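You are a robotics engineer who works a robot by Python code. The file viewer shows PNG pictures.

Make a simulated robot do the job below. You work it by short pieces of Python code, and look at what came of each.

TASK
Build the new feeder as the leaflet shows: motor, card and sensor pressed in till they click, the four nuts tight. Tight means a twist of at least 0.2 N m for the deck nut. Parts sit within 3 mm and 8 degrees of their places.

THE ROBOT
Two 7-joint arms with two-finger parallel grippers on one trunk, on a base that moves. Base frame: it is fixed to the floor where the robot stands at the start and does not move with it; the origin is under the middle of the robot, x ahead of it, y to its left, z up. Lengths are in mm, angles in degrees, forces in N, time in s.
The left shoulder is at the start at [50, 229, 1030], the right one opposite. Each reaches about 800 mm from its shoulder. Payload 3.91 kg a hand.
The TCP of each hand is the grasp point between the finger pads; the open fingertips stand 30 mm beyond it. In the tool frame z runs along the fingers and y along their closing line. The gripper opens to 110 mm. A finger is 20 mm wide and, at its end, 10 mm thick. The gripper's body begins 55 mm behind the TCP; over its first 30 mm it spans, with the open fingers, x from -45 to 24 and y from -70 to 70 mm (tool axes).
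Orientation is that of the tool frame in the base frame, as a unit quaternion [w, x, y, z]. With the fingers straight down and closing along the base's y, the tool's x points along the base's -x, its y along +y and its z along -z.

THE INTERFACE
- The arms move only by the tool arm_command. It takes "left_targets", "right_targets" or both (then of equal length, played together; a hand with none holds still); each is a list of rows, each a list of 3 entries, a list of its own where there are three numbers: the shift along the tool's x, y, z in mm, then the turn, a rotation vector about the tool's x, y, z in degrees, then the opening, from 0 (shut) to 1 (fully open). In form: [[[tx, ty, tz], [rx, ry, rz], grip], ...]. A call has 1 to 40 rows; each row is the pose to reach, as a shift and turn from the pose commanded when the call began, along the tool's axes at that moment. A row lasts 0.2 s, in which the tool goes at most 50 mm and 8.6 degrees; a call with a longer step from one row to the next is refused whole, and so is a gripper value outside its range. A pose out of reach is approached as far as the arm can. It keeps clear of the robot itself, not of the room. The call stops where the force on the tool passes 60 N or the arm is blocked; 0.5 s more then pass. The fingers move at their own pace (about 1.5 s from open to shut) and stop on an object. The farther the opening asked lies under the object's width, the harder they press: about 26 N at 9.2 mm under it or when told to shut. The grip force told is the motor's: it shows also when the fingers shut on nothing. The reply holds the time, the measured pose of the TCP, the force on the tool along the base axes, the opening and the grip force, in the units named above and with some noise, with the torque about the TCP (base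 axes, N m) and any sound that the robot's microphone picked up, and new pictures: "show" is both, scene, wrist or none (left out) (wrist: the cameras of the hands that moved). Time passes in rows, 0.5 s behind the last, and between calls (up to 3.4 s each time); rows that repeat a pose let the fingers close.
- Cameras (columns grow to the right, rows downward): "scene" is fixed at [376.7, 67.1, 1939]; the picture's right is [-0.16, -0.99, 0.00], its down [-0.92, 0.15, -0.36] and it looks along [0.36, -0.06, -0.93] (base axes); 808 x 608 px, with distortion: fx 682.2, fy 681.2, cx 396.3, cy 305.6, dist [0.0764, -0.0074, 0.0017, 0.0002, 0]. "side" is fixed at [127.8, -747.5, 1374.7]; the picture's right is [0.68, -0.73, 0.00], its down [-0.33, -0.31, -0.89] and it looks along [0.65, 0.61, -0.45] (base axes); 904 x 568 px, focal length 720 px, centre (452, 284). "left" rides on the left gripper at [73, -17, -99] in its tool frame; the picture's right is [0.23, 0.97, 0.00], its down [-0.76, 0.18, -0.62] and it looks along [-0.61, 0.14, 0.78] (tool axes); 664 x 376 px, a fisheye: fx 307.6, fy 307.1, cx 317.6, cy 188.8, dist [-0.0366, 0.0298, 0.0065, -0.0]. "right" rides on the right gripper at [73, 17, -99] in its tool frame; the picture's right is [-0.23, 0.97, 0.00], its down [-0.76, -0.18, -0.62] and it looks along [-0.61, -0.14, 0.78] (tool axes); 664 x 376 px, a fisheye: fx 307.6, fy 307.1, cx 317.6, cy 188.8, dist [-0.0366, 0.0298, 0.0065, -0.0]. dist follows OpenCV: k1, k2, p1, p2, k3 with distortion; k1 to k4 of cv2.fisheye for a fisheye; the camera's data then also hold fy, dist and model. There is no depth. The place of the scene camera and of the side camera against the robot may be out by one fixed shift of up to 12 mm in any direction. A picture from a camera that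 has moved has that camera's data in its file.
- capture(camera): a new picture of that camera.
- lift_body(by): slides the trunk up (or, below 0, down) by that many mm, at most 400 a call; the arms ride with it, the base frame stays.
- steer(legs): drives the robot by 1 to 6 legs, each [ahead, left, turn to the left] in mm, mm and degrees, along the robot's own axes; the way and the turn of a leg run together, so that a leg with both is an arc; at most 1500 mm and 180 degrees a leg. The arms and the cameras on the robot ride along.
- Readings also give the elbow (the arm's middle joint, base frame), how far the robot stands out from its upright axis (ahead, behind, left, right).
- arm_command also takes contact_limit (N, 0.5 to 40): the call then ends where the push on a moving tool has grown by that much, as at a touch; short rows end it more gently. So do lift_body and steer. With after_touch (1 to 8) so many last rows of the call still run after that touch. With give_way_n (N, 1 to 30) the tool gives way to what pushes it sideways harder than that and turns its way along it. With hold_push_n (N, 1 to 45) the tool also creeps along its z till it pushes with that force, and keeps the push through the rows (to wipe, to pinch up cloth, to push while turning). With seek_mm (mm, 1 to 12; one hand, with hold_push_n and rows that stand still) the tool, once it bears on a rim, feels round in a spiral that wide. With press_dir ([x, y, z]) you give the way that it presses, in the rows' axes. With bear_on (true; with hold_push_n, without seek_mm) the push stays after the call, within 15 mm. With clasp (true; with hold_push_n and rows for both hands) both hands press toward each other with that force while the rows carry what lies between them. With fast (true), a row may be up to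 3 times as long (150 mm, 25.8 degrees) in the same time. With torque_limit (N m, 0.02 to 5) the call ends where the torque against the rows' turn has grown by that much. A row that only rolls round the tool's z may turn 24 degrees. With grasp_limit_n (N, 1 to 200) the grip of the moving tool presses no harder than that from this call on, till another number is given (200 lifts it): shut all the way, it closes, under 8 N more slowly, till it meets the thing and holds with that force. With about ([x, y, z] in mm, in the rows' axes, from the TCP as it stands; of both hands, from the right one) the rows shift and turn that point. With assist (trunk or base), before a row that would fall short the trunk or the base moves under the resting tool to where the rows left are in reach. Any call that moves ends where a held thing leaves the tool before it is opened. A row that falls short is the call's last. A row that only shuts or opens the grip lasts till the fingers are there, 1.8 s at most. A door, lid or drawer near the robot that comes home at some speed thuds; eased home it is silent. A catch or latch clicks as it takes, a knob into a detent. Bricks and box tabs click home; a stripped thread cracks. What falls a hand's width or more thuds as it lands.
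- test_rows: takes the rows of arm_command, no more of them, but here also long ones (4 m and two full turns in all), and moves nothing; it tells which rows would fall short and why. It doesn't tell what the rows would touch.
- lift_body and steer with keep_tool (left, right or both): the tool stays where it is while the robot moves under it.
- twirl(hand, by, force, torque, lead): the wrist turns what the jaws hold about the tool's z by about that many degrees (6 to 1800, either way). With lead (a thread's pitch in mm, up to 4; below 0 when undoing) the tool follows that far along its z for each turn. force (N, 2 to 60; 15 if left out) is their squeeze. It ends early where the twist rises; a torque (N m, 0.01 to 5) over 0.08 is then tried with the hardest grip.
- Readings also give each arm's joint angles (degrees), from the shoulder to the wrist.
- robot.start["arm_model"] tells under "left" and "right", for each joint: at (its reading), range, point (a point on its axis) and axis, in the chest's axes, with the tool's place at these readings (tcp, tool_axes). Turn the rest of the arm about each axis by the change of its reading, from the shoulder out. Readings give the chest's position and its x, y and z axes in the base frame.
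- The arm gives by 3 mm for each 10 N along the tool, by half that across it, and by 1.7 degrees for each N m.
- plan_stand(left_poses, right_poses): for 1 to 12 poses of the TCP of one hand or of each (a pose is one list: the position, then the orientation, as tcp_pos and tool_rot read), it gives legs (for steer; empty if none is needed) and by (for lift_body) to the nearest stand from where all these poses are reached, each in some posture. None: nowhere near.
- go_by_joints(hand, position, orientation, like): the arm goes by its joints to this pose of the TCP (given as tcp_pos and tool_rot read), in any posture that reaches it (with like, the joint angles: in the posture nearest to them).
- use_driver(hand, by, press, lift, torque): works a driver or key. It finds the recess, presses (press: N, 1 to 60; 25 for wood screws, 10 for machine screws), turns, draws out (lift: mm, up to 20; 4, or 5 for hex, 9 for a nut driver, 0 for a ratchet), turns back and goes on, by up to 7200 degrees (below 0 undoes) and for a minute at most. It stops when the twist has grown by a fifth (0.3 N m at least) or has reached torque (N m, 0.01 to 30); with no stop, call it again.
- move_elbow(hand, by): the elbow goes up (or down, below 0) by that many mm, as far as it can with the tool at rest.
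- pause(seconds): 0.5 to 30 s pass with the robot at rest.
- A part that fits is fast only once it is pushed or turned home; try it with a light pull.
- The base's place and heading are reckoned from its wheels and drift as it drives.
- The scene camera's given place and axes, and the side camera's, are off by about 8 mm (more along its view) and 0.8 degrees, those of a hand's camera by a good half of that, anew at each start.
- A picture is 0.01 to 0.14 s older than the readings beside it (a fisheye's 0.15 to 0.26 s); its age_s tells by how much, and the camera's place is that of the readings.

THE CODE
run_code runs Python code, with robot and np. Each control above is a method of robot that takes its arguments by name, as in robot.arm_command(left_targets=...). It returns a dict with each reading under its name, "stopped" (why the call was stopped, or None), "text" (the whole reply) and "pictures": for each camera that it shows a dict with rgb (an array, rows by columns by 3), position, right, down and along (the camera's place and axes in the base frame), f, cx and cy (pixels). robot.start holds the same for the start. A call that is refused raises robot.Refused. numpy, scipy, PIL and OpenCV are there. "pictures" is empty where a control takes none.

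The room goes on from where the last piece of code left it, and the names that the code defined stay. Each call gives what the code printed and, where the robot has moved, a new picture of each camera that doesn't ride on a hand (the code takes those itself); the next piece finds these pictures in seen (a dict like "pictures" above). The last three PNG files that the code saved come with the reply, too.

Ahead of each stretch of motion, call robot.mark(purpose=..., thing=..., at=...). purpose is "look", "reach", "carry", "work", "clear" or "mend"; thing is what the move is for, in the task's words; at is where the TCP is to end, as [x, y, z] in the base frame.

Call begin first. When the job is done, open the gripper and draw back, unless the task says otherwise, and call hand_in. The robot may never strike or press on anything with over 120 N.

Request:
begin()

```text
The code runs in /workdir/runs/start0.
time: 0.0
left_tcp_pos: [403.1, 105.3, 1109.5]
left_tool_rot: [0.0, 0.0, 1.0, 0.0]
left_contact_force: [-0.2, -0.4, -0.5]
left_wrist_torque: [0.02, 0.03, 0.0]
left_grip_width: 110.0
left_grasp_force: 0.1
left_joint angles: [117.0, 27.1, -75.6, 89.5, -63.7, 115.2, -108.4]
left_elbow: [303.3, 352.9, 1165.2]
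right_tcp_pos: [346.9, -230.2, 1163.5]
right_tool_rot: [0.001, 0.0, 1.0, 0.001]
right_contact_force: [-0.1, -0.1, -0.3]
right_wrist_torque: [0.0, 0.02, -0.01]
right_grip_width: 110.0
right_grasp_force: 0.0
right_joint angles: [144.5, 46.6, -99.8, 95.7, -48.1, 115.2, -124.4]
right_elbow: [187.2, -441.4, 1212.4]
trunk travel left (down, up): [-250.0, 253.0]
robot x, y, heading: [0.7, 2.1, -0.2]
stands out: [448.0, 295.0, 420.0, 507.0]
chest position: [0.9, 0.5, 1030.4]
chest axes: [[1.0, 0.0, 0.0], [0.0, 1.0, 0.0], [0.0, 0.0, 1.0]]
at 0 s; pictures: scene, side
```

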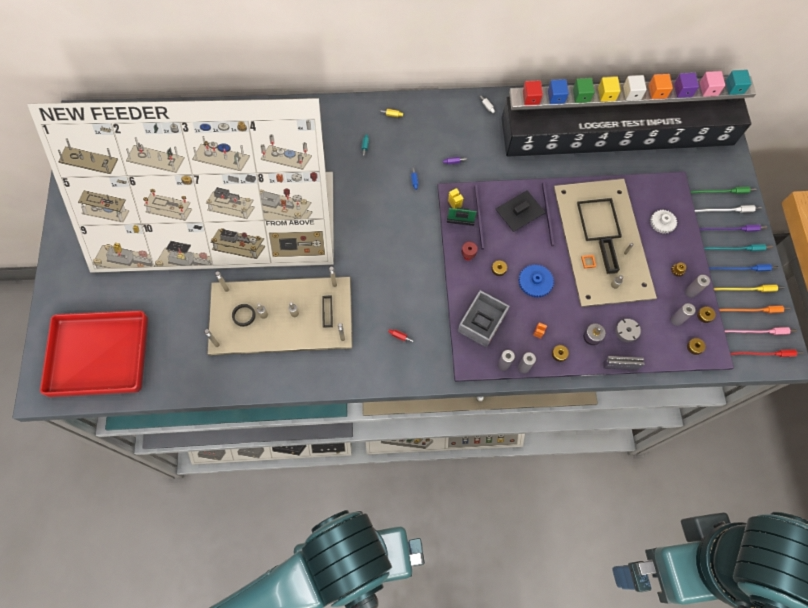

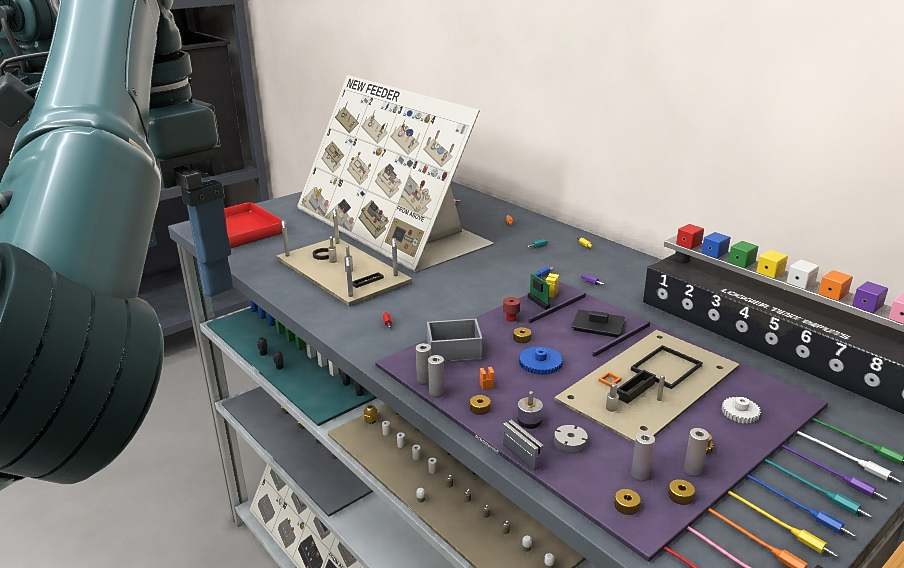

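```python
from PIL import Image
import cv2, json
print(robot.start.keys())
P=robot.start['pictures']
for k,v in P.items():
    print(k,{a:(b if a!='rgb' else b.shape) for a,b in v.items()})
print(robot.start['arm_model'])
def crop(rgb,box,s,name):
    x0,y0,x1,y1=box
    im=Image.fromarray(rgb[y0:y1,x0:x1]).resize((int((x1-x0)*s),int((y1-y0)*s)),Image.BICUBIC)
    im.save(name)
crop(P['scene']['rgb'],(20,90,340,280),4.5,'a.png')
crop(P['scene']['rgb'],(430,160,750,390),4.5,'b.png')
crop(P['side']['rgb'],(370,260,850,568),3,'c.png')
```

```text
dict_keys(['stopped', 'text', 'time', 'left_tcp_pos', 'left_tool_rot', 'left_contact_force', 'left_wrist_torque', 'left_grip_width', 'left_grasp_force', 'left_joint angles', 'left_elbow', 'right_tcp_pos', 'right_tool_rot', 'right_contact_force', 'right_wrist_torque', 'right_grip_width', 'right_grasp_force', 'right_joint angles', 'right_elbow', 'trunk travel left (down, up)', 'robot x, y, heading', 'stands out', 'chest position', 'chest axes', 'pictures', 'arm_model'])
scene {'position': array([ 376.7,   67.1, 1939. ]), 'right': array([-0.1608, -0.987 ,  0.    ]), 'down': array([-0.9192,  0.1498, -0.3641]), 'along': array([ 0.3593, -0.0586, -0.9314]), 'f': 682.2, 'cx': 396.3, 'cy': 305.6, 'fy': 681.2, 'dist': array([ 0.0764, -0.0074,  0.0017,  0.0002,  0.    ]), 'model': 'radial', 'age_s': 0.055, 'rgb': (608, 808, 3)}
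right {'position': array([ 273.2, -213.3, 1260.7]), 'right': array([2.285e-01, 9.735e-01, 7.000e-04]), 'down': array([ 0.7612, -0.1791,  0.6234]), 'along': array([ 0.6071, -0.1419, -0.7819]), 'f': 307.6, 'cx': 317.6, 'cy': 188.8, 'fy': 307.1, 'dist': array([-0.0366,  0.0298,  0.0065, -0.    ]), 'model': 'fisheye', 'age_s': 0.2, 'rgb': (376, 664, 3)}
left {'position': array([ 330.1,   86.1, 1208.1]), 'right': array([-2.274e-01,  9.738e-01, -3.000e-04]), 'down': array([0.7612, 0.1779, 0.6237]), 'along': array([ 0.6074,  0.1417, -0.7816]), 'f': 307.6, 'cx': 317.6, 'cy': 188.8, 'fy': 307.1, 'dist': array([-0.0366,  0.0298,  0.0065, -0.    ]), 'model': 'fisheye', 'age_s': 0.192, 'rgb': (376, 664, 3)}
side {'position': array([ 127.8, -747.5, 1374.7]), 'right': array([ 0.6831, -0.7304,  0.    ]), 'down': array([-0.3286, -0.3073, -0.8931]), 'along': array([ 0.6522,  0.61  , -0.4499]), 'f': 719.6, 'cx': 452.0, 'cy': 284.0, 'age_s': 0.023, 'rgb': (568, 904, 3)}
{'left': {'at': [117.02, 27.1, -75.6, 89.51, -63.74, 115.16, -108.42], 'range': [[-66.0, 170.0], [-23.0, 147.0], [-147.0, 147.0], [2.0, 144.0], [-164.0, 164.0], [-115.0, 115.0], [-172.0, 172.0]], 'point': [[50.0, 164.6, 0.0], [50.0, 229.0, 0.0], [123.8, 271.4, 37.6], [301.4, 353.0, 133.8], [344.8, 279.8, 182.7], [403.3, 104.7, 269.5], [403.3, 104.7, 214.5]], 'axis': [[0.0, -1.0, 0.0], [-0.4543, 0.0, 0.8908], [-0.793, -0.4555, -0.4044], [0.541, -0.2214, -0.8114], [-0.2869, 0.8583, -0.4255], [0.9484, 0.3172, 0.0004], [-0.0005, 0.0002, 1.0]], 'slides': [False, False, False, False, False, False, False], 'tcp': [403.4, 104.7, 79.5], 'tool_axes': [[-1.0, -0.0013, -0.0005], [-0.0013, 1.0, -0.0002], [0.0005, -0.0002, -1.0]]}, 'right': {'at': [144.5, 46.58, -99.82, 95.72, -48.05, 115.16, -124.44], 'range': [[-66.0, 170.0], [-23.0, 147.0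], [-147.0, 147.0], [2.0, 144.0], [-164.0, 164.0], [-115.0, 115.0], [-172.0, 172.0]], 'point': [[50.0, -164.6, 0.0], [50.0, -229.0, 0.0], [87.1, -296.6, 52.0], [184.8, -440.6, 183.1], [243.0, -382.1, 236.1], [347.4, -229.8, 322.9], [347.4, -229.8, 267.9]], 'axis': [[0.0, -1.0, 0.0], [0.8142, 0.0, -0.5806], [0.3991, -0.7264, 0.5596], [-0.7303, 0.1172, 0.673], [0.5118, 0.7463, 0.4255], [-0.8246, 0.5657, -0.0002], [0.0004, 0.0002, -1.0]], 'slides': [False, False, False, False, False, False, False], 'tcp': [347.5, -229.8, 132.9], 'tool_axes': [[-1.0, 0.0001, -0.0004], [0.0001, 1.0, 0.0002], [0.0004, 0.0002, -1.0]]}}
at 0 s; pictures: a.png, b.png, c.png
```

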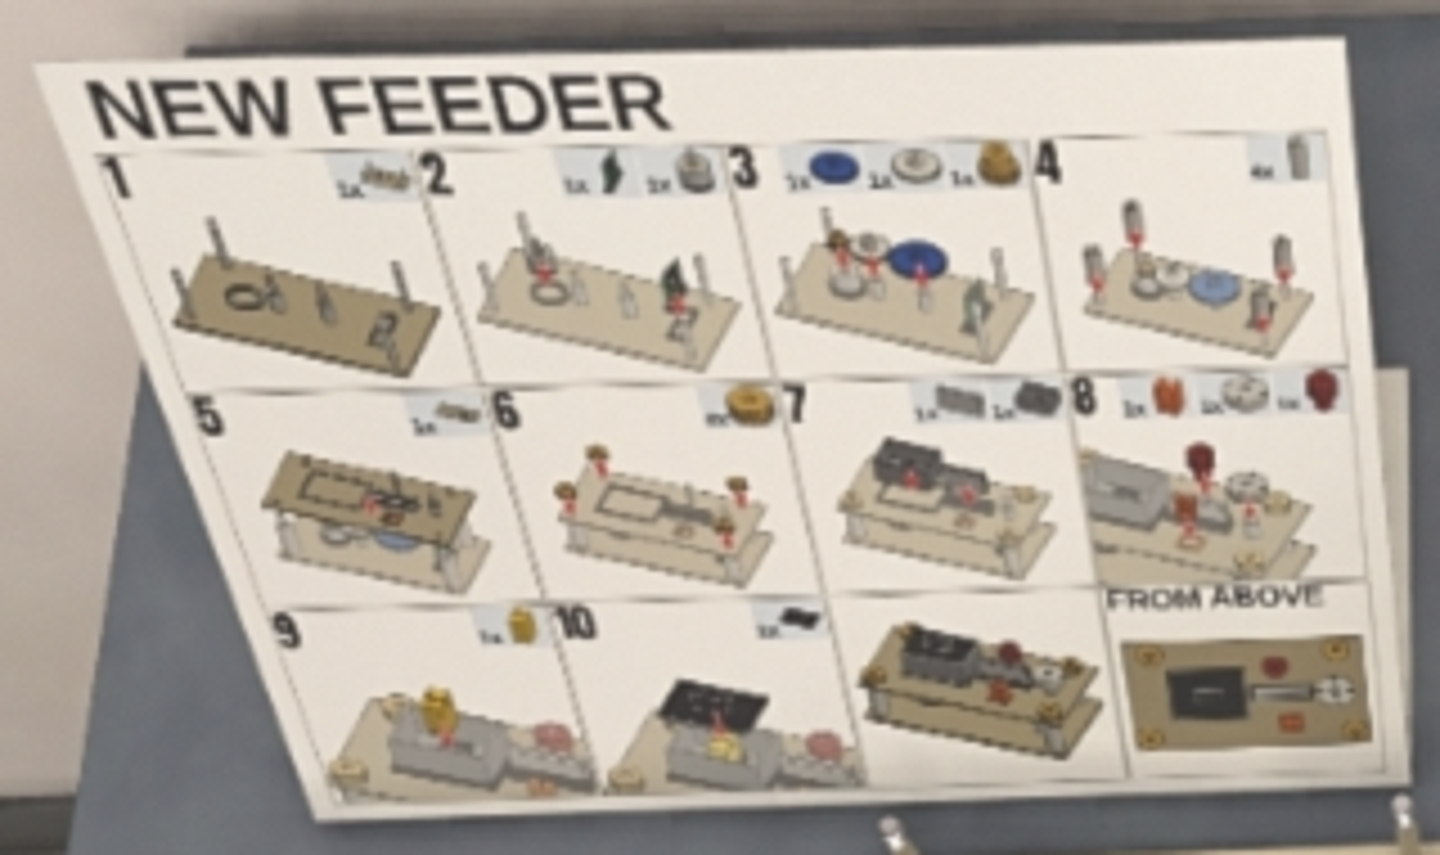

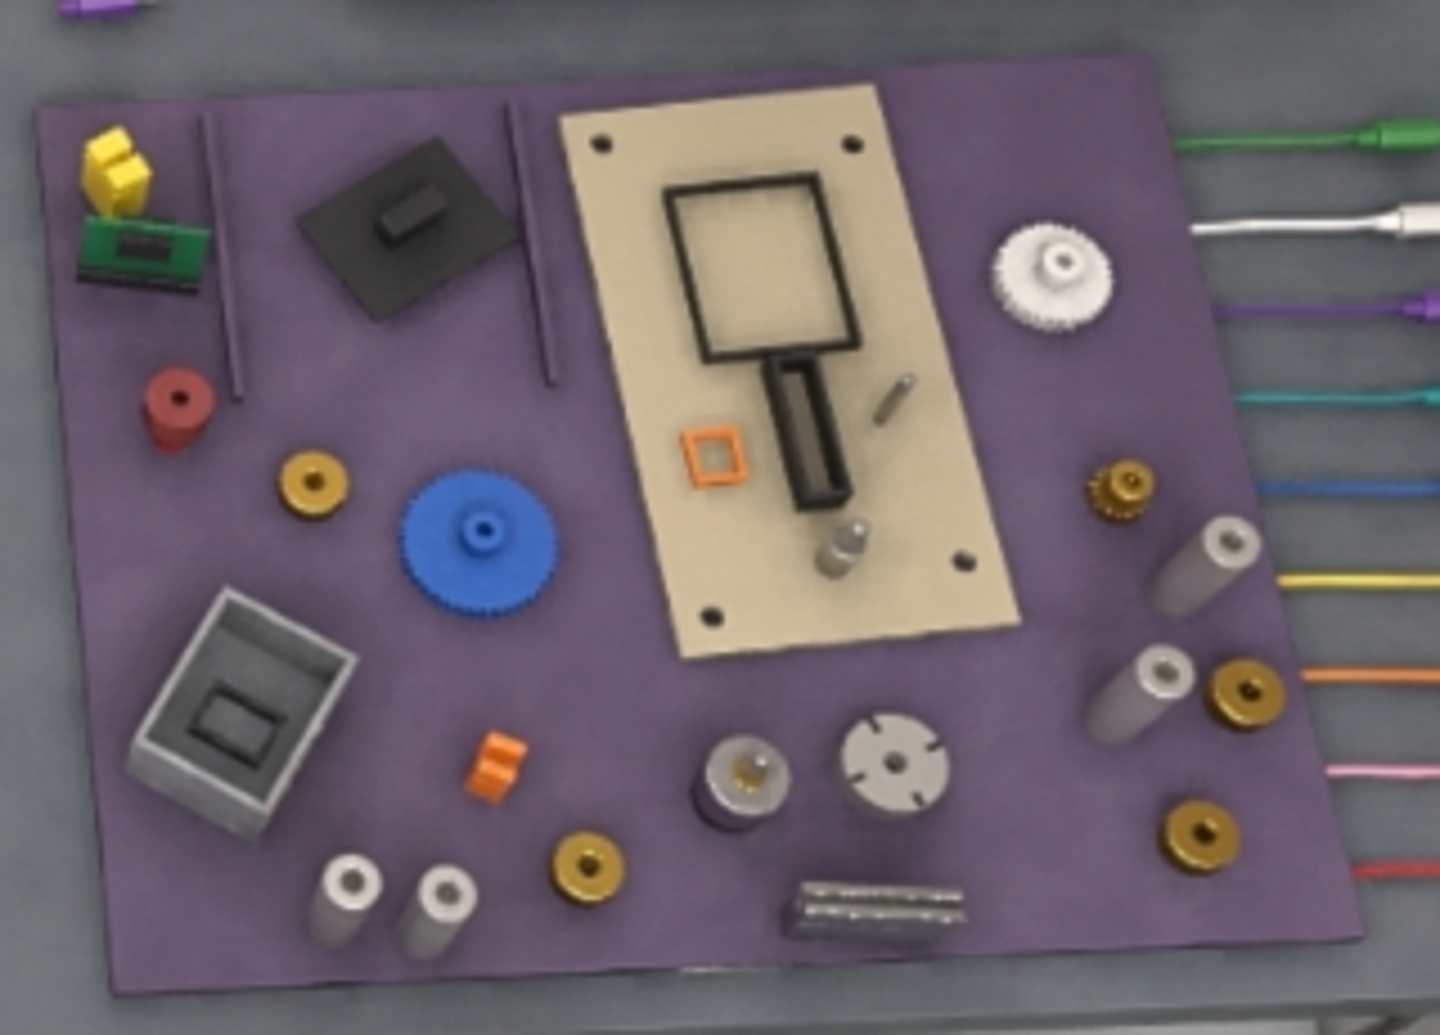

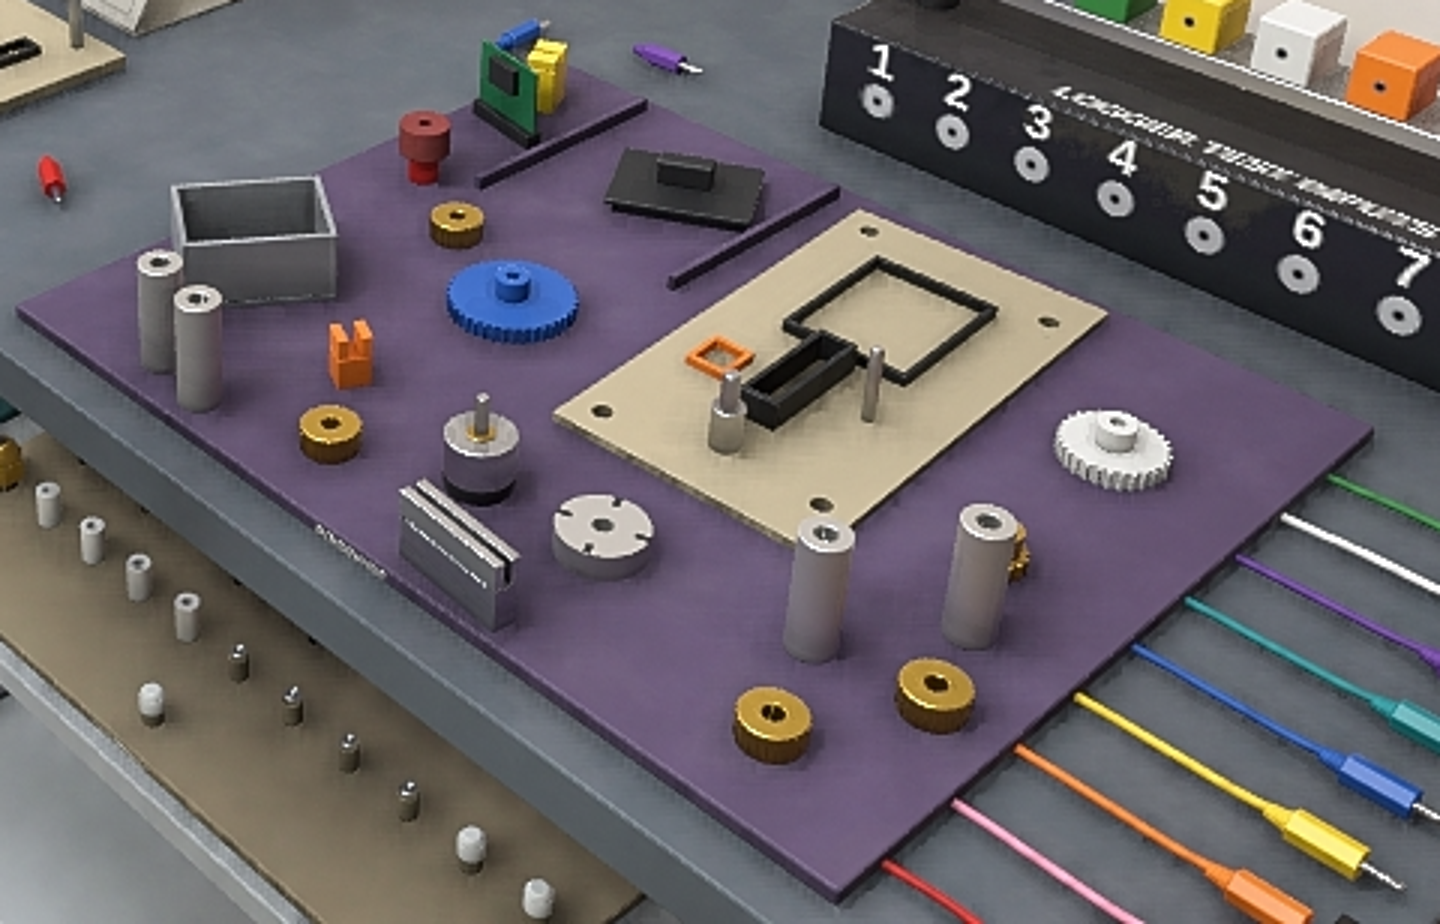

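```python
import time
def cap(c):
    r=robot.capture(camera=c)
    return r['pictures'][c]
t=time.time()
r=robot.capture(camera='scene'); print(r['text'], time.time()-t)
def avg(c,n=8):
    ps=[cap(c) for i in range(n)]
    p=dict(ps[0]); p['rgb']=np.clip(np.mean([q['rgb'].astype(float) for q in ps],0)+.5,0,255).astype(np.uint8)
    return p
SC0=avg('scene',10); SD0=avg('side',10)
L0=avg('left',4); R0=avg('right',4)
Image.fromarray(np.vstack([L0['rgb'],R0['rgb']])).resize((1328,1504),Image.BICUBIC).save('a.png')
crop(SD0['rgb'],(270,60,500,310),6,'b.png')
crop(SC0['rgb'],(190,250,370,370),8,'c.png')
```

```text
taken 1.2492306232452393
at 0 s; pictures: a.png, b.png, c.png
```

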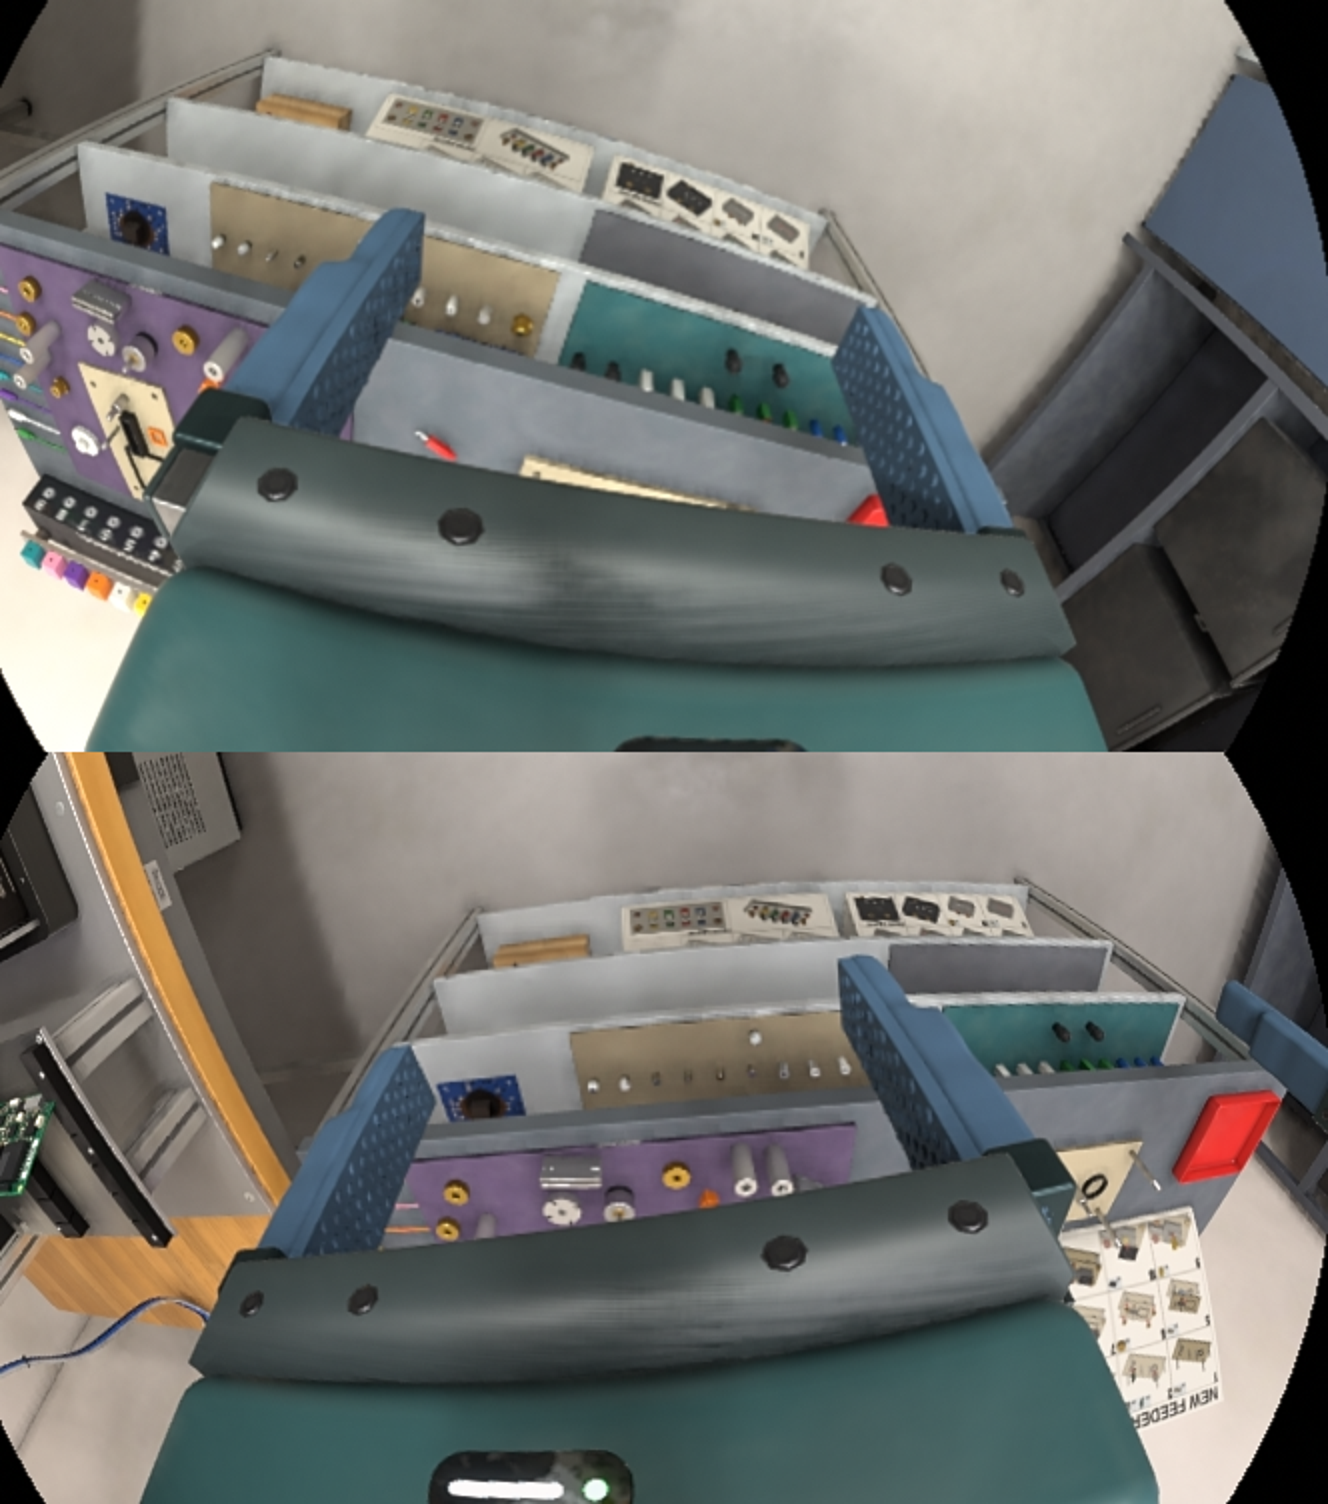

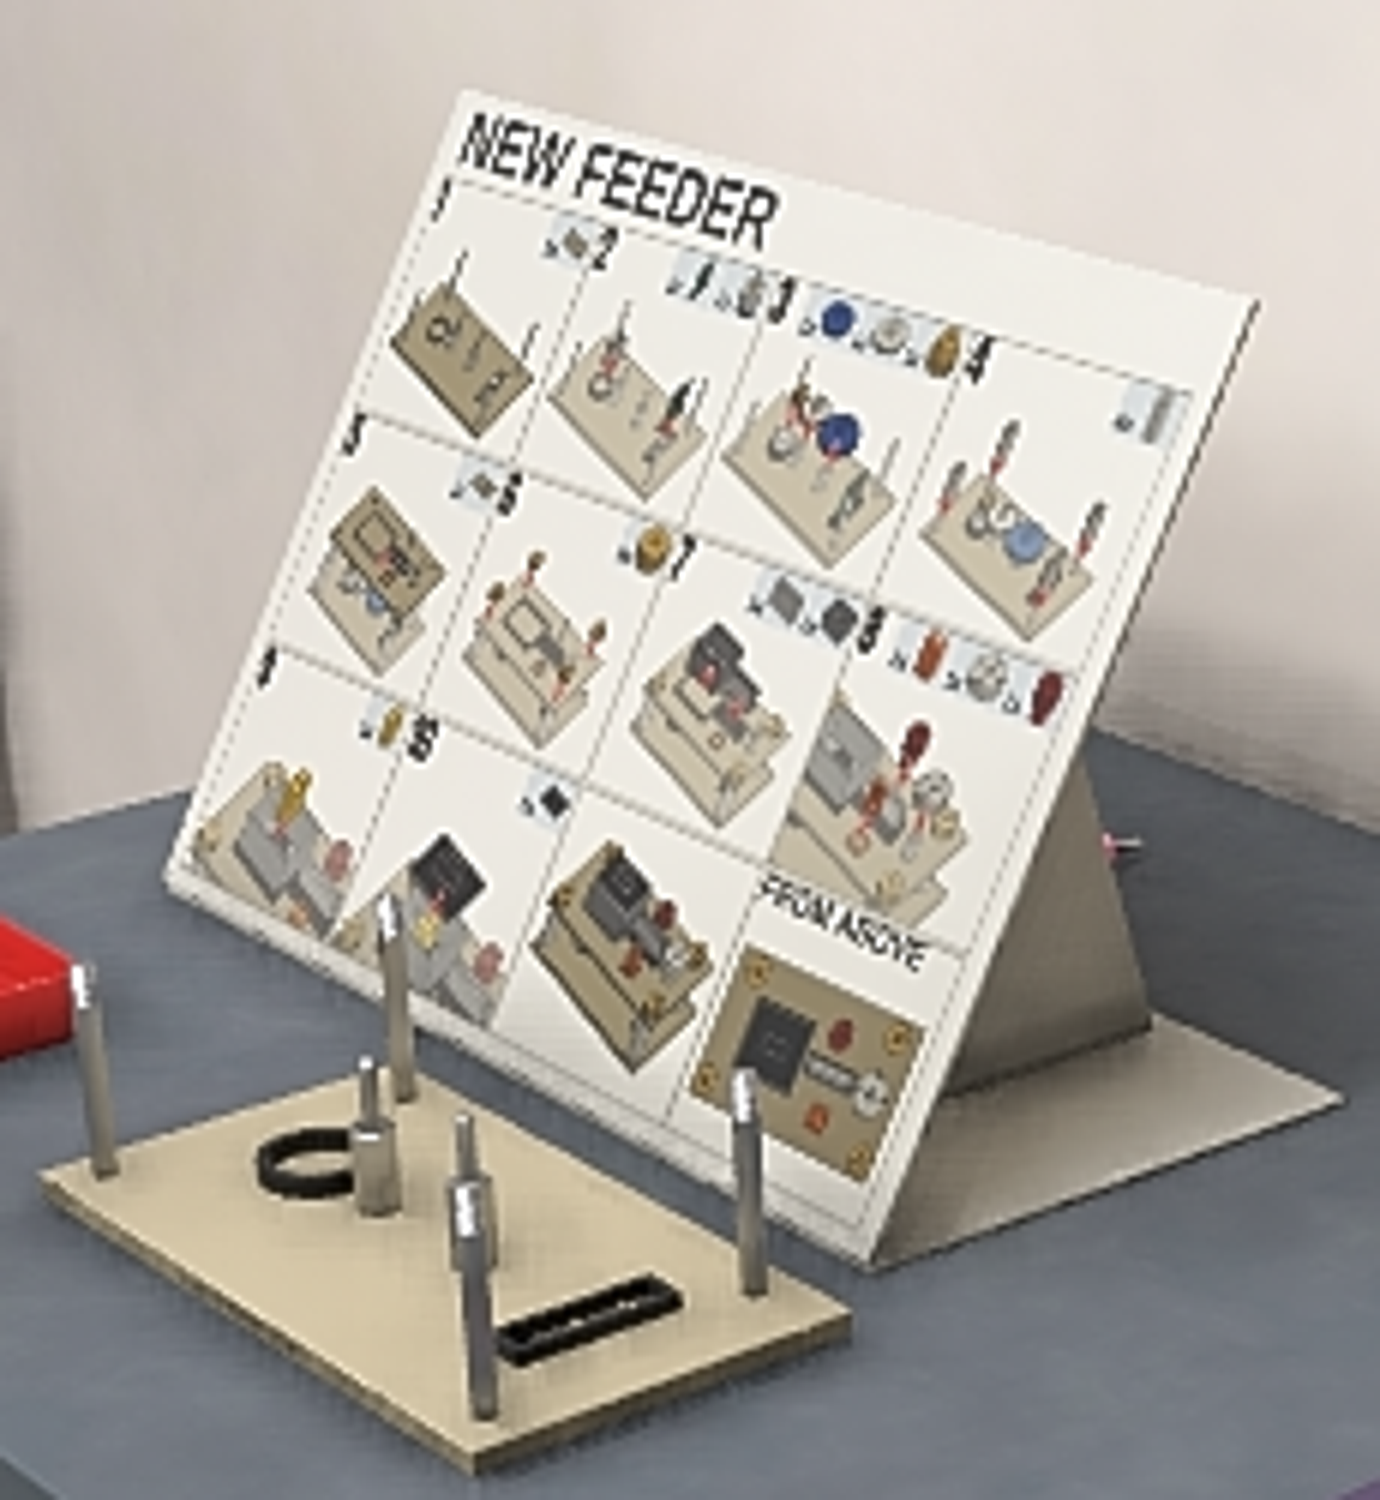

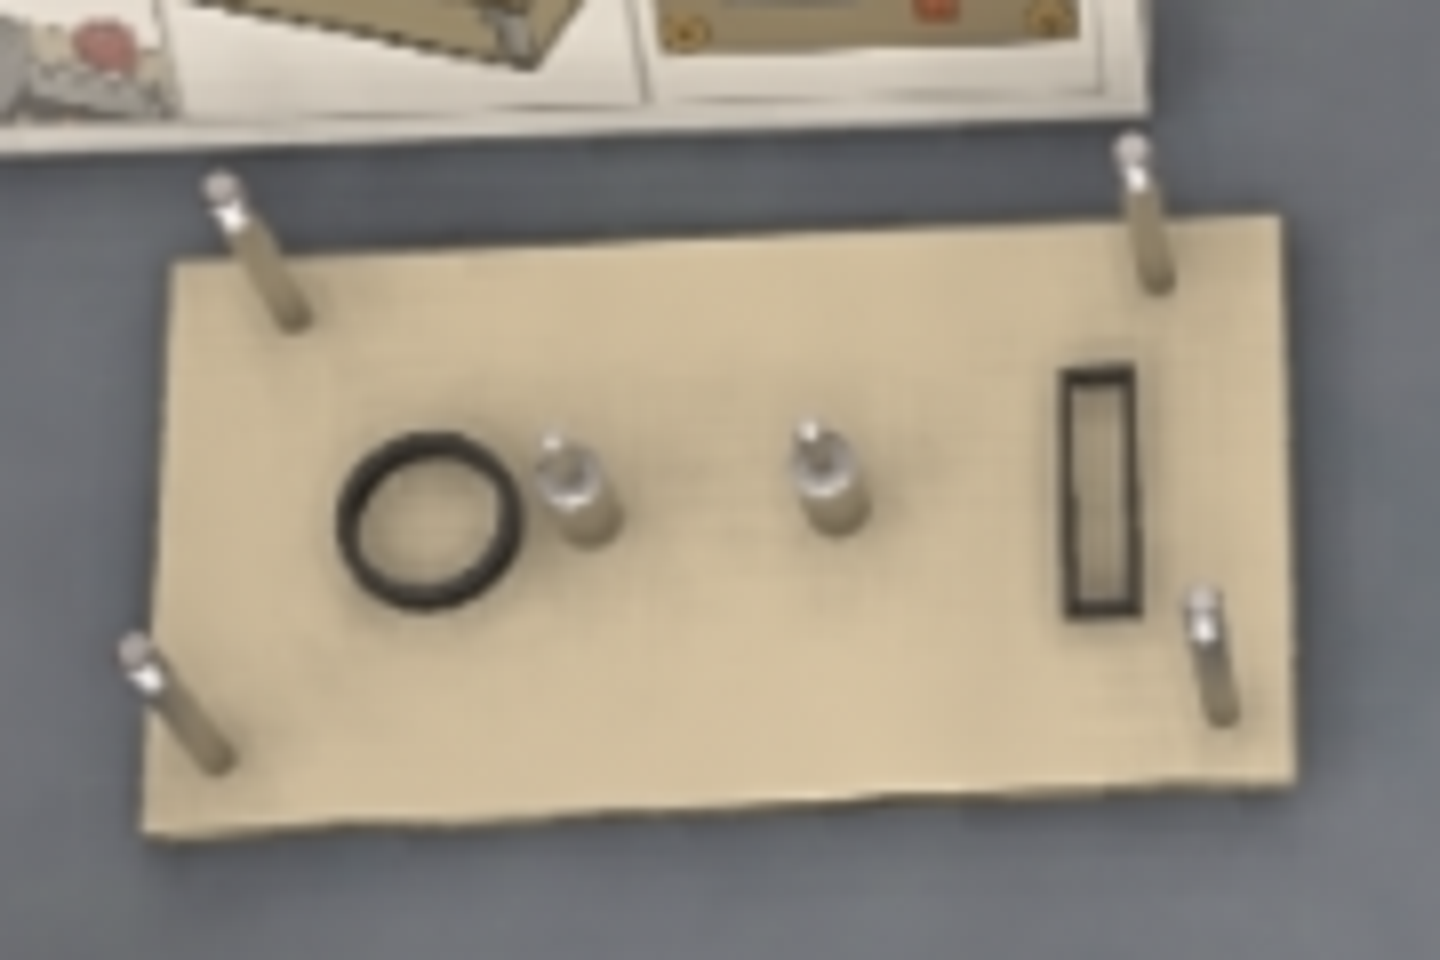

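```python
from scipy.spatial.transform import Rotation as Rot
from scipy.optimize import least_squares
np.set_printoptions(precision=2,suppress=True,linewidth=160)
def camR(p):
    R=np.array([p['right'],p['down'],p['along']],float).T
    u,s,vt=np.linalg.svd(R); return u@vt
def Kmat(p): return np.array([[p['f'],0,p['cx']],[0,p.get('fy',p['f']),p['cy']],[0,0,1.]])
def ray(p,uv):
    uv=np.array(uv,float).reshape(-1,1,2)
    if p.get('model')=='fisheye':
        n=cv2.fisheye.undistortPoints(uv,Kmat(p),np.array(p['dist'],float)).reshape(-1,2)
    elif p.get('model')=='radial':
        n=cv2.undistortPoints(uv,Kmat(p),np.array(p['dist'],float)).reshape(-1,2)
    else:
        n=(uv.reshape(-1,2)-[p['cx'],p['cy']])/p['f']
    d=np.c_[n,np.ones(len(n))]@camR(p).T
    d/=np.linalg.norm(d,axis=1)[:,None]
    return d[0] if len(d)==1 else d
def proj(p,X):
    X=np.array(X,float); one=X.ndim==1
    c=(X.reshape(-1,3)-p['position'])@camR(p)
    if p.get('model')=='fisheye':
        r=np.hypot(c[:,0],c[:,1]); th=np.arctan2(r,c[:,2]); k=p['dist']
        td=th*(1+k[0]*th**2+k[1]*th**4+k[2]*th**6+k[3]*th**8)
        n=c[:,:2]*(td/np.maximum(r,1e-9))[:,None]
    else:
        n=c[:,:2]/c[:,2:]
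        if p.get('model')=='radial':
            k1,k2,p1,p2,k3=p['dist']; x,y=n.T; r2=x*x+y*y; f=1+k1*r2+k2*r2**2+k3*r2**3
            n=np.c_[x*f+2*p1*x*y+p2*(r2+2*x*x), y*f+p1*(r2+2*y*y)+2*p2*x*y]
    uv=n*[p['f'],p.get('fy',p['f'])]+[p['cx'],p['cy']]
    return uv[0] if one else uv
def onz(p,uv,z):
    d=ray(p,uv); o=np.array(p['position'],float)
    if d.ndim==1: return o+d*(z-o[2])/d[2]
    return o+d*((z-o[2])/d[:,2])[:,None]
def tri(obs):
    A=np.zeros((3,3)); b=np.zeros(3); L=[]
    for p,uv in obs:
        d=ray(p,uv); M=np.eye(3)-np.outer(d,d); A+=M; b+=M@p['position']; L.append((M,p['position']))
    X=np.linalg.solve(A,b)
    return X,[np.linalg.norm(M@(X-o)) for M,o in L]
# crop coordinate -> px
def cc(box,s): return lambda u,v:(box[0]+(u+.5)/s-.5,box[1]+(v+.5)/s-.5)
sb=cc((430,160),4.5); dc=cc((370,260),3); sp=cc((190,250),8); dl=cc((270,60),6)
pairs={
'baseFL':(sp(142,832),dl(40,1175)),'baseFR':(sp(1297,777),dl(474,1455)),'baseBR':(sp(1282,213),dl(852,1312)),
'postFL':(sp(135,648),dl(82,968)),'postBL':(sp(220,186),dl(388,900)),'postBR':(sp(1131,147),dl(745,1075)),'postFR':(sp(1202,600),dl(467,1187)),
'ax1':(sp(552,438),dl(367,1060)),'ax2':(sp(806,428),dl(464,1120)),
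'deckh1':(sb(601,144),dc(869,231)),'deckh2':(sb(853,144),dc(1048,321)),'deckh3':(sb(964,561),dc(820,504)),'deckh4':(sb(711,616),dc(602,411)),
'deckc1':(sb(560,117),dc(862,210)),'deckc2':(sb(875,85),dc(1108,314)),'deckc4':(sb(682,658),dc(553,413)),
'nut1':(sb(313,481),dc(457,214)),'nut2':(sb(589,865),dc(331,423)),'nut3':(sb(1204,833),dc(773,712)),'nut4':(sb(1250,690),dc(936,682)),
'sp1':(sb(352,881),dc(159,262)),'sp2':(sb(448,892),dc(198,298)),'sp3':(sb(1166,671),dc(825,533)),'sp4':(sb(1232,541),dc(988,520)),
'blue':(sb(483,529),dc(512,274)),'white':(sb(1063,261),dc(1117,421)),'red':(sb(179,398),dc(425,122)),
'wheel':(sb(896,763),dc(602,524)),'motor':(sb(761,762),dc(483,397)),'pin':(sb(909,379),dc(877,349)),'pin2':(sb(859,526),dc(731,374)),
'matFL':(sb(112,993),dc(18,312)),'matFR':(sb(1364,935),dc(838,890)),'matBR':(sb(1150,55),dc(1374,430)),
'hopA':(sb(227,588),dc(320,178)),'hopB':(sb(357,657),dc(337,234)),'hopC':(sb(266,812),dc(182,240)),'hopD':(sb(135,741),dc(172,185)),
}
T0={}
for k,(a,b) in pairs.items():
    X,e=tri([(SC0,a),(SD0,b)]); T0[k]=X; print(k,X,np.round(e,1))
crop(SC0['rgb'],(35,115,185,225),9,'a.png')
crop(SC0['rgb'],(180,110,330,220),9,'b.png')
crop(SC0['rgb'],(70,205,335,275),5.5,'c.png')
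```

```text
baseFL [783.49 324.65 819.9 ] [10.3 10.3]
baseFR [754.31  79.95 822.52] [10. 10.]
baseBR [884.05  65.5  823.79] [8.5 8.5]
postFL [797.28 307.9  889.19] [9.3 9.3]
postBL [896.47 284.39 889.45] [8.4 8.4]
postBR [873.23  94.8  892.46] [8.2 8.2]
postFR [770.54  93.34 892.69] [8.7 8.7]
ax1 [837.17 223.57 870.91] [9.3 9.3]
ax2 [831.26 171.13 869.15] [9. 9.]
deckh1 [ 984.56 -349.56  832.8 ] [7.4 7.4]
deckh2 [ 965.36 -449.1   835.24] [6.7 6.7]
deckh3 [ 779.26 -440.26  834.35] [7.2 7.2]
deckh4 [ 773.91 -339.48  832.27] [7.8 7.8]
deckc1 [1000.56 -336.64  832.27] [7.8 7.8]
deckc2 [ 991.29 -465.9   834.19] [6.5 6.5]
deckc4 [ 759.29 -324.39  831.39] [8.1 8.1]
nut1 [ 853.   -198.96  838.23] [8.2 8.2]
nut2 [ 682.24 -266.17  838.2 ] [8.5 8.5]
nut3 [ 656.78 -490.72  842.28] [7.6 7.6]
nut4 [ 707.89 -525.12  843.21] [7.2 7.2]
sp1 [ 679.31 -168.92  876.98] [8.4 8.4]
sp2 [ 669.67 -201.94  877.46] [8.4 8.4]
sp3 [ 707.96 -476.94  882.07] [6.8 6.8]
sp4 [ 753.28 -516.27  882.95] [6.6 6.6]
blue [ 818.97 -257.69  844.89] [7.7 7.7]
white [ 892.8  -509.44  848.61] [6.9 6.9]
red [ 887.97 -150.22  857.61] [7.9 7.9]
wheel [ 701.87 -388.51  840.98] [8. 8.]
motor [ 701.8  -328.4   871.08] [8.5 8.5]
pin [ 843.27 -425.66  869.59] [6.8 6.8]
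pin2 [ 787.38 -390.45  868.59] [7.3 7.3]
matFL [668.25 -83.41 818.18] [9.6 9.6]
matFR [ 613.32 -541.29  829.79] [8. 8.]
matBR [ 988.41 -582.49  829.71] [6.6 6.6]
hopA [ 805.31 -151.75  859.89] [8.2 8.2]
hopB [ 769.11 -193.85  861.75] [8.3 8.3]
hopC [ 714.69 -147.    863.1 ] [9. 9.]
hopD [ 750.5  -105.09  860.58] [8.9 8.9]
at 0 s; pictures: a.png, b.png, c.png
```

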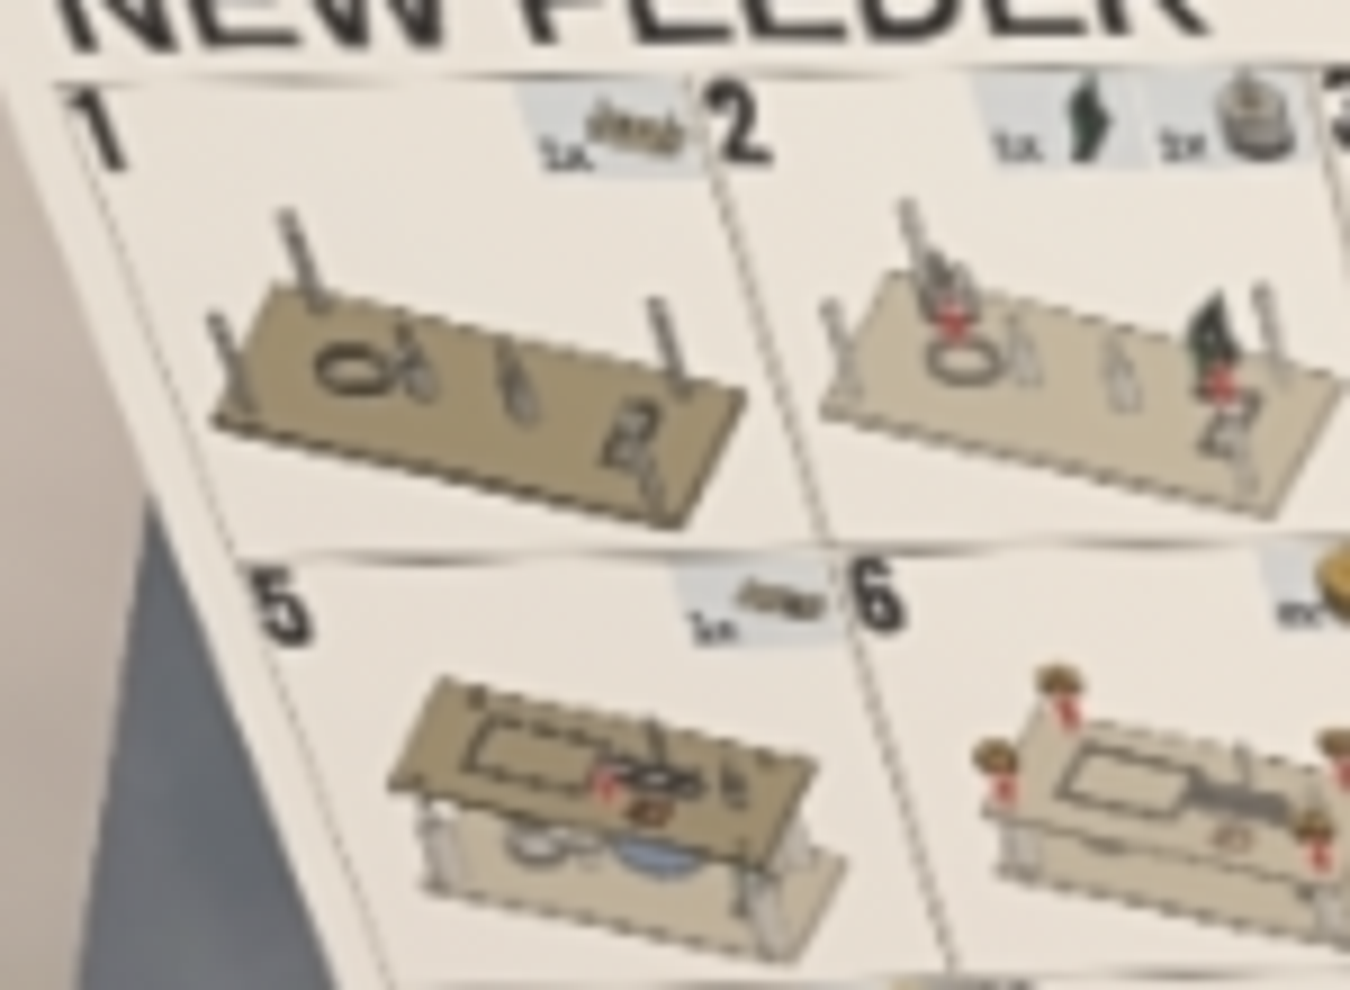

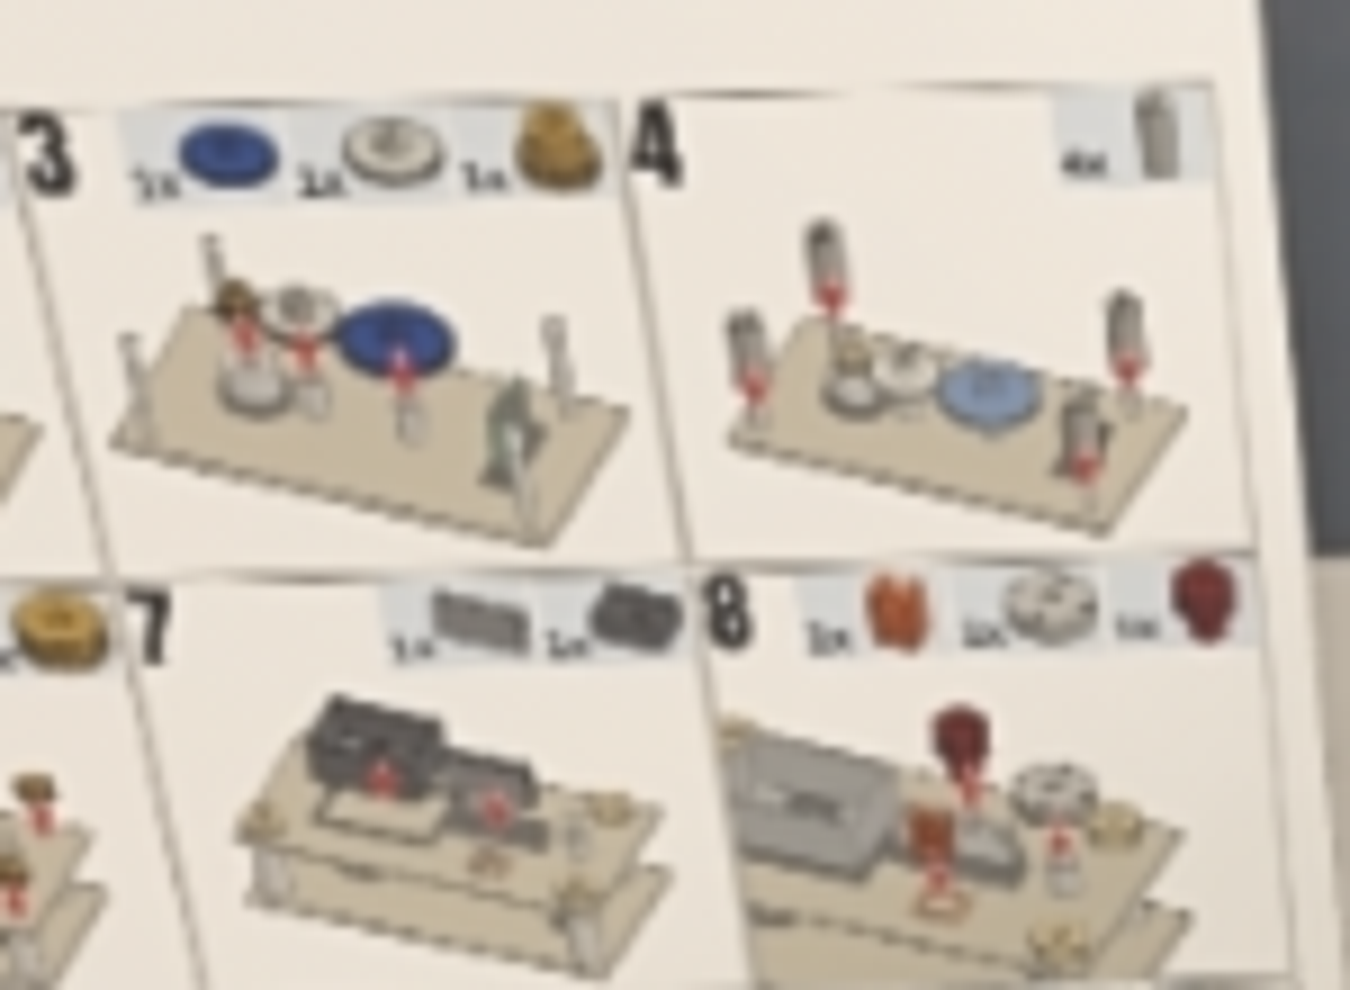

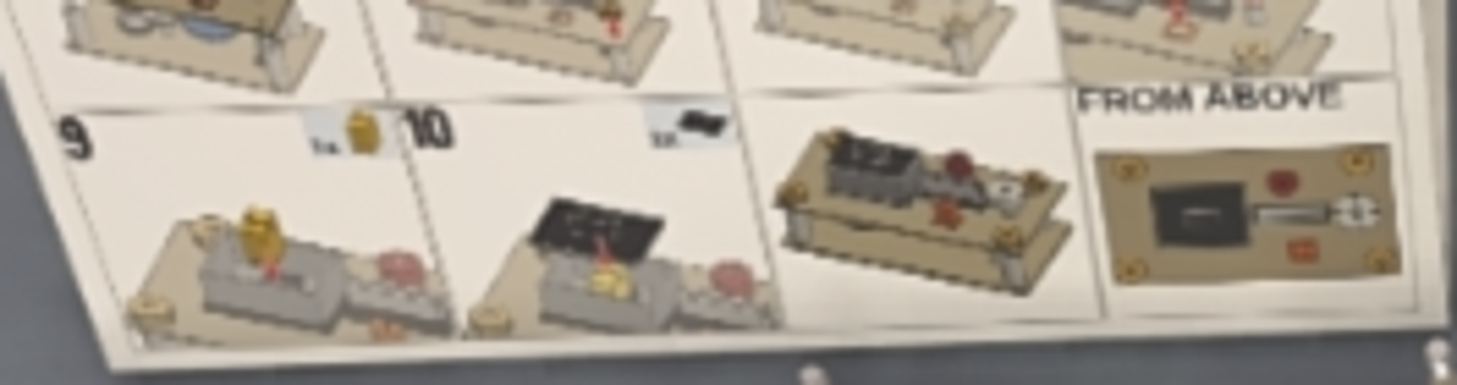

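```python
crop(R0['rgb'],(190,170,450,260),5.5,'a.png')
crop(R0['rgb'],(500,130,664,350),6,'b.png')
crop(L0['rgb'],(0,110,140,310),7,'c.png')
for nm,p in (('R',R0),('L',L0)):
    for uv in [(60,0),(200,0),(320,0),(450,0),(600,0)]:
        print(nm,uv,onz(p,uv,0),onz(p,uv,300))
for uv in [(430,607),(520,607),(600,607)]: print(onz(SC0,uv,0),onz(SC0,uv,300))
for uv in [(14,418),(400,400),(800,380),(60,100),(740,85)]: print('edge',onz(SC0,uv,817))
```

```text
R (60, 0) [ -142.68 -1367.99     0.  ] [  -43.72 -1093.21   300.  ]
R (200, 0) [ 191.79 -681.33    0.  ] [ 211.16 -569.96  300.  ]
R (320, 0) [ 340.05 -218.5     0.  ] [ 324.14 -217.26  300.  ]
R (450, 0) [413.55 310.52   0.  ] [380.15 185.87 300.  ]
R (600, 0) [ 407.57 1190.32    0.  ] [375.6  856.31 300.  ]
L (60, 0) [  465.02 -1084.37     0.  ] [ 431.51 -793.72  300.  ]
L (200, 0) [ 460.06 -351.6     0.  ] [ 427.79 -242.91  300.  ]
L (320, 0) [390.44 109.05   0.  ] [375.45 103.35 300.  ]
L (450, 0) [228.56 594.38   0.  ] [253.78 468.16 300.  ]
L (600, 0) [-150.33 1346.1     0.  ] [ -31.03 1033.21  300.  ]
[290.31  -6.45   0.  ] [303.68   4.93 300.  ]
[ 254.8  -234.18    0.  ] [ 273.66 -187.57  300.  ]
[ 224.86 -435.33    0.  ] [ 248.36 -357.59  300.  ]
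edge [716.48 640.06 817.  ]
edge [641.11  17.73 817.  ]
edge [ 572.49 -640.77  817.  ]
edge [1342.06  575.23  817.  ]
edge [1162.28 -745.96  817.  ]
at 0 s; pictures: a.png, b.png, c.png
```

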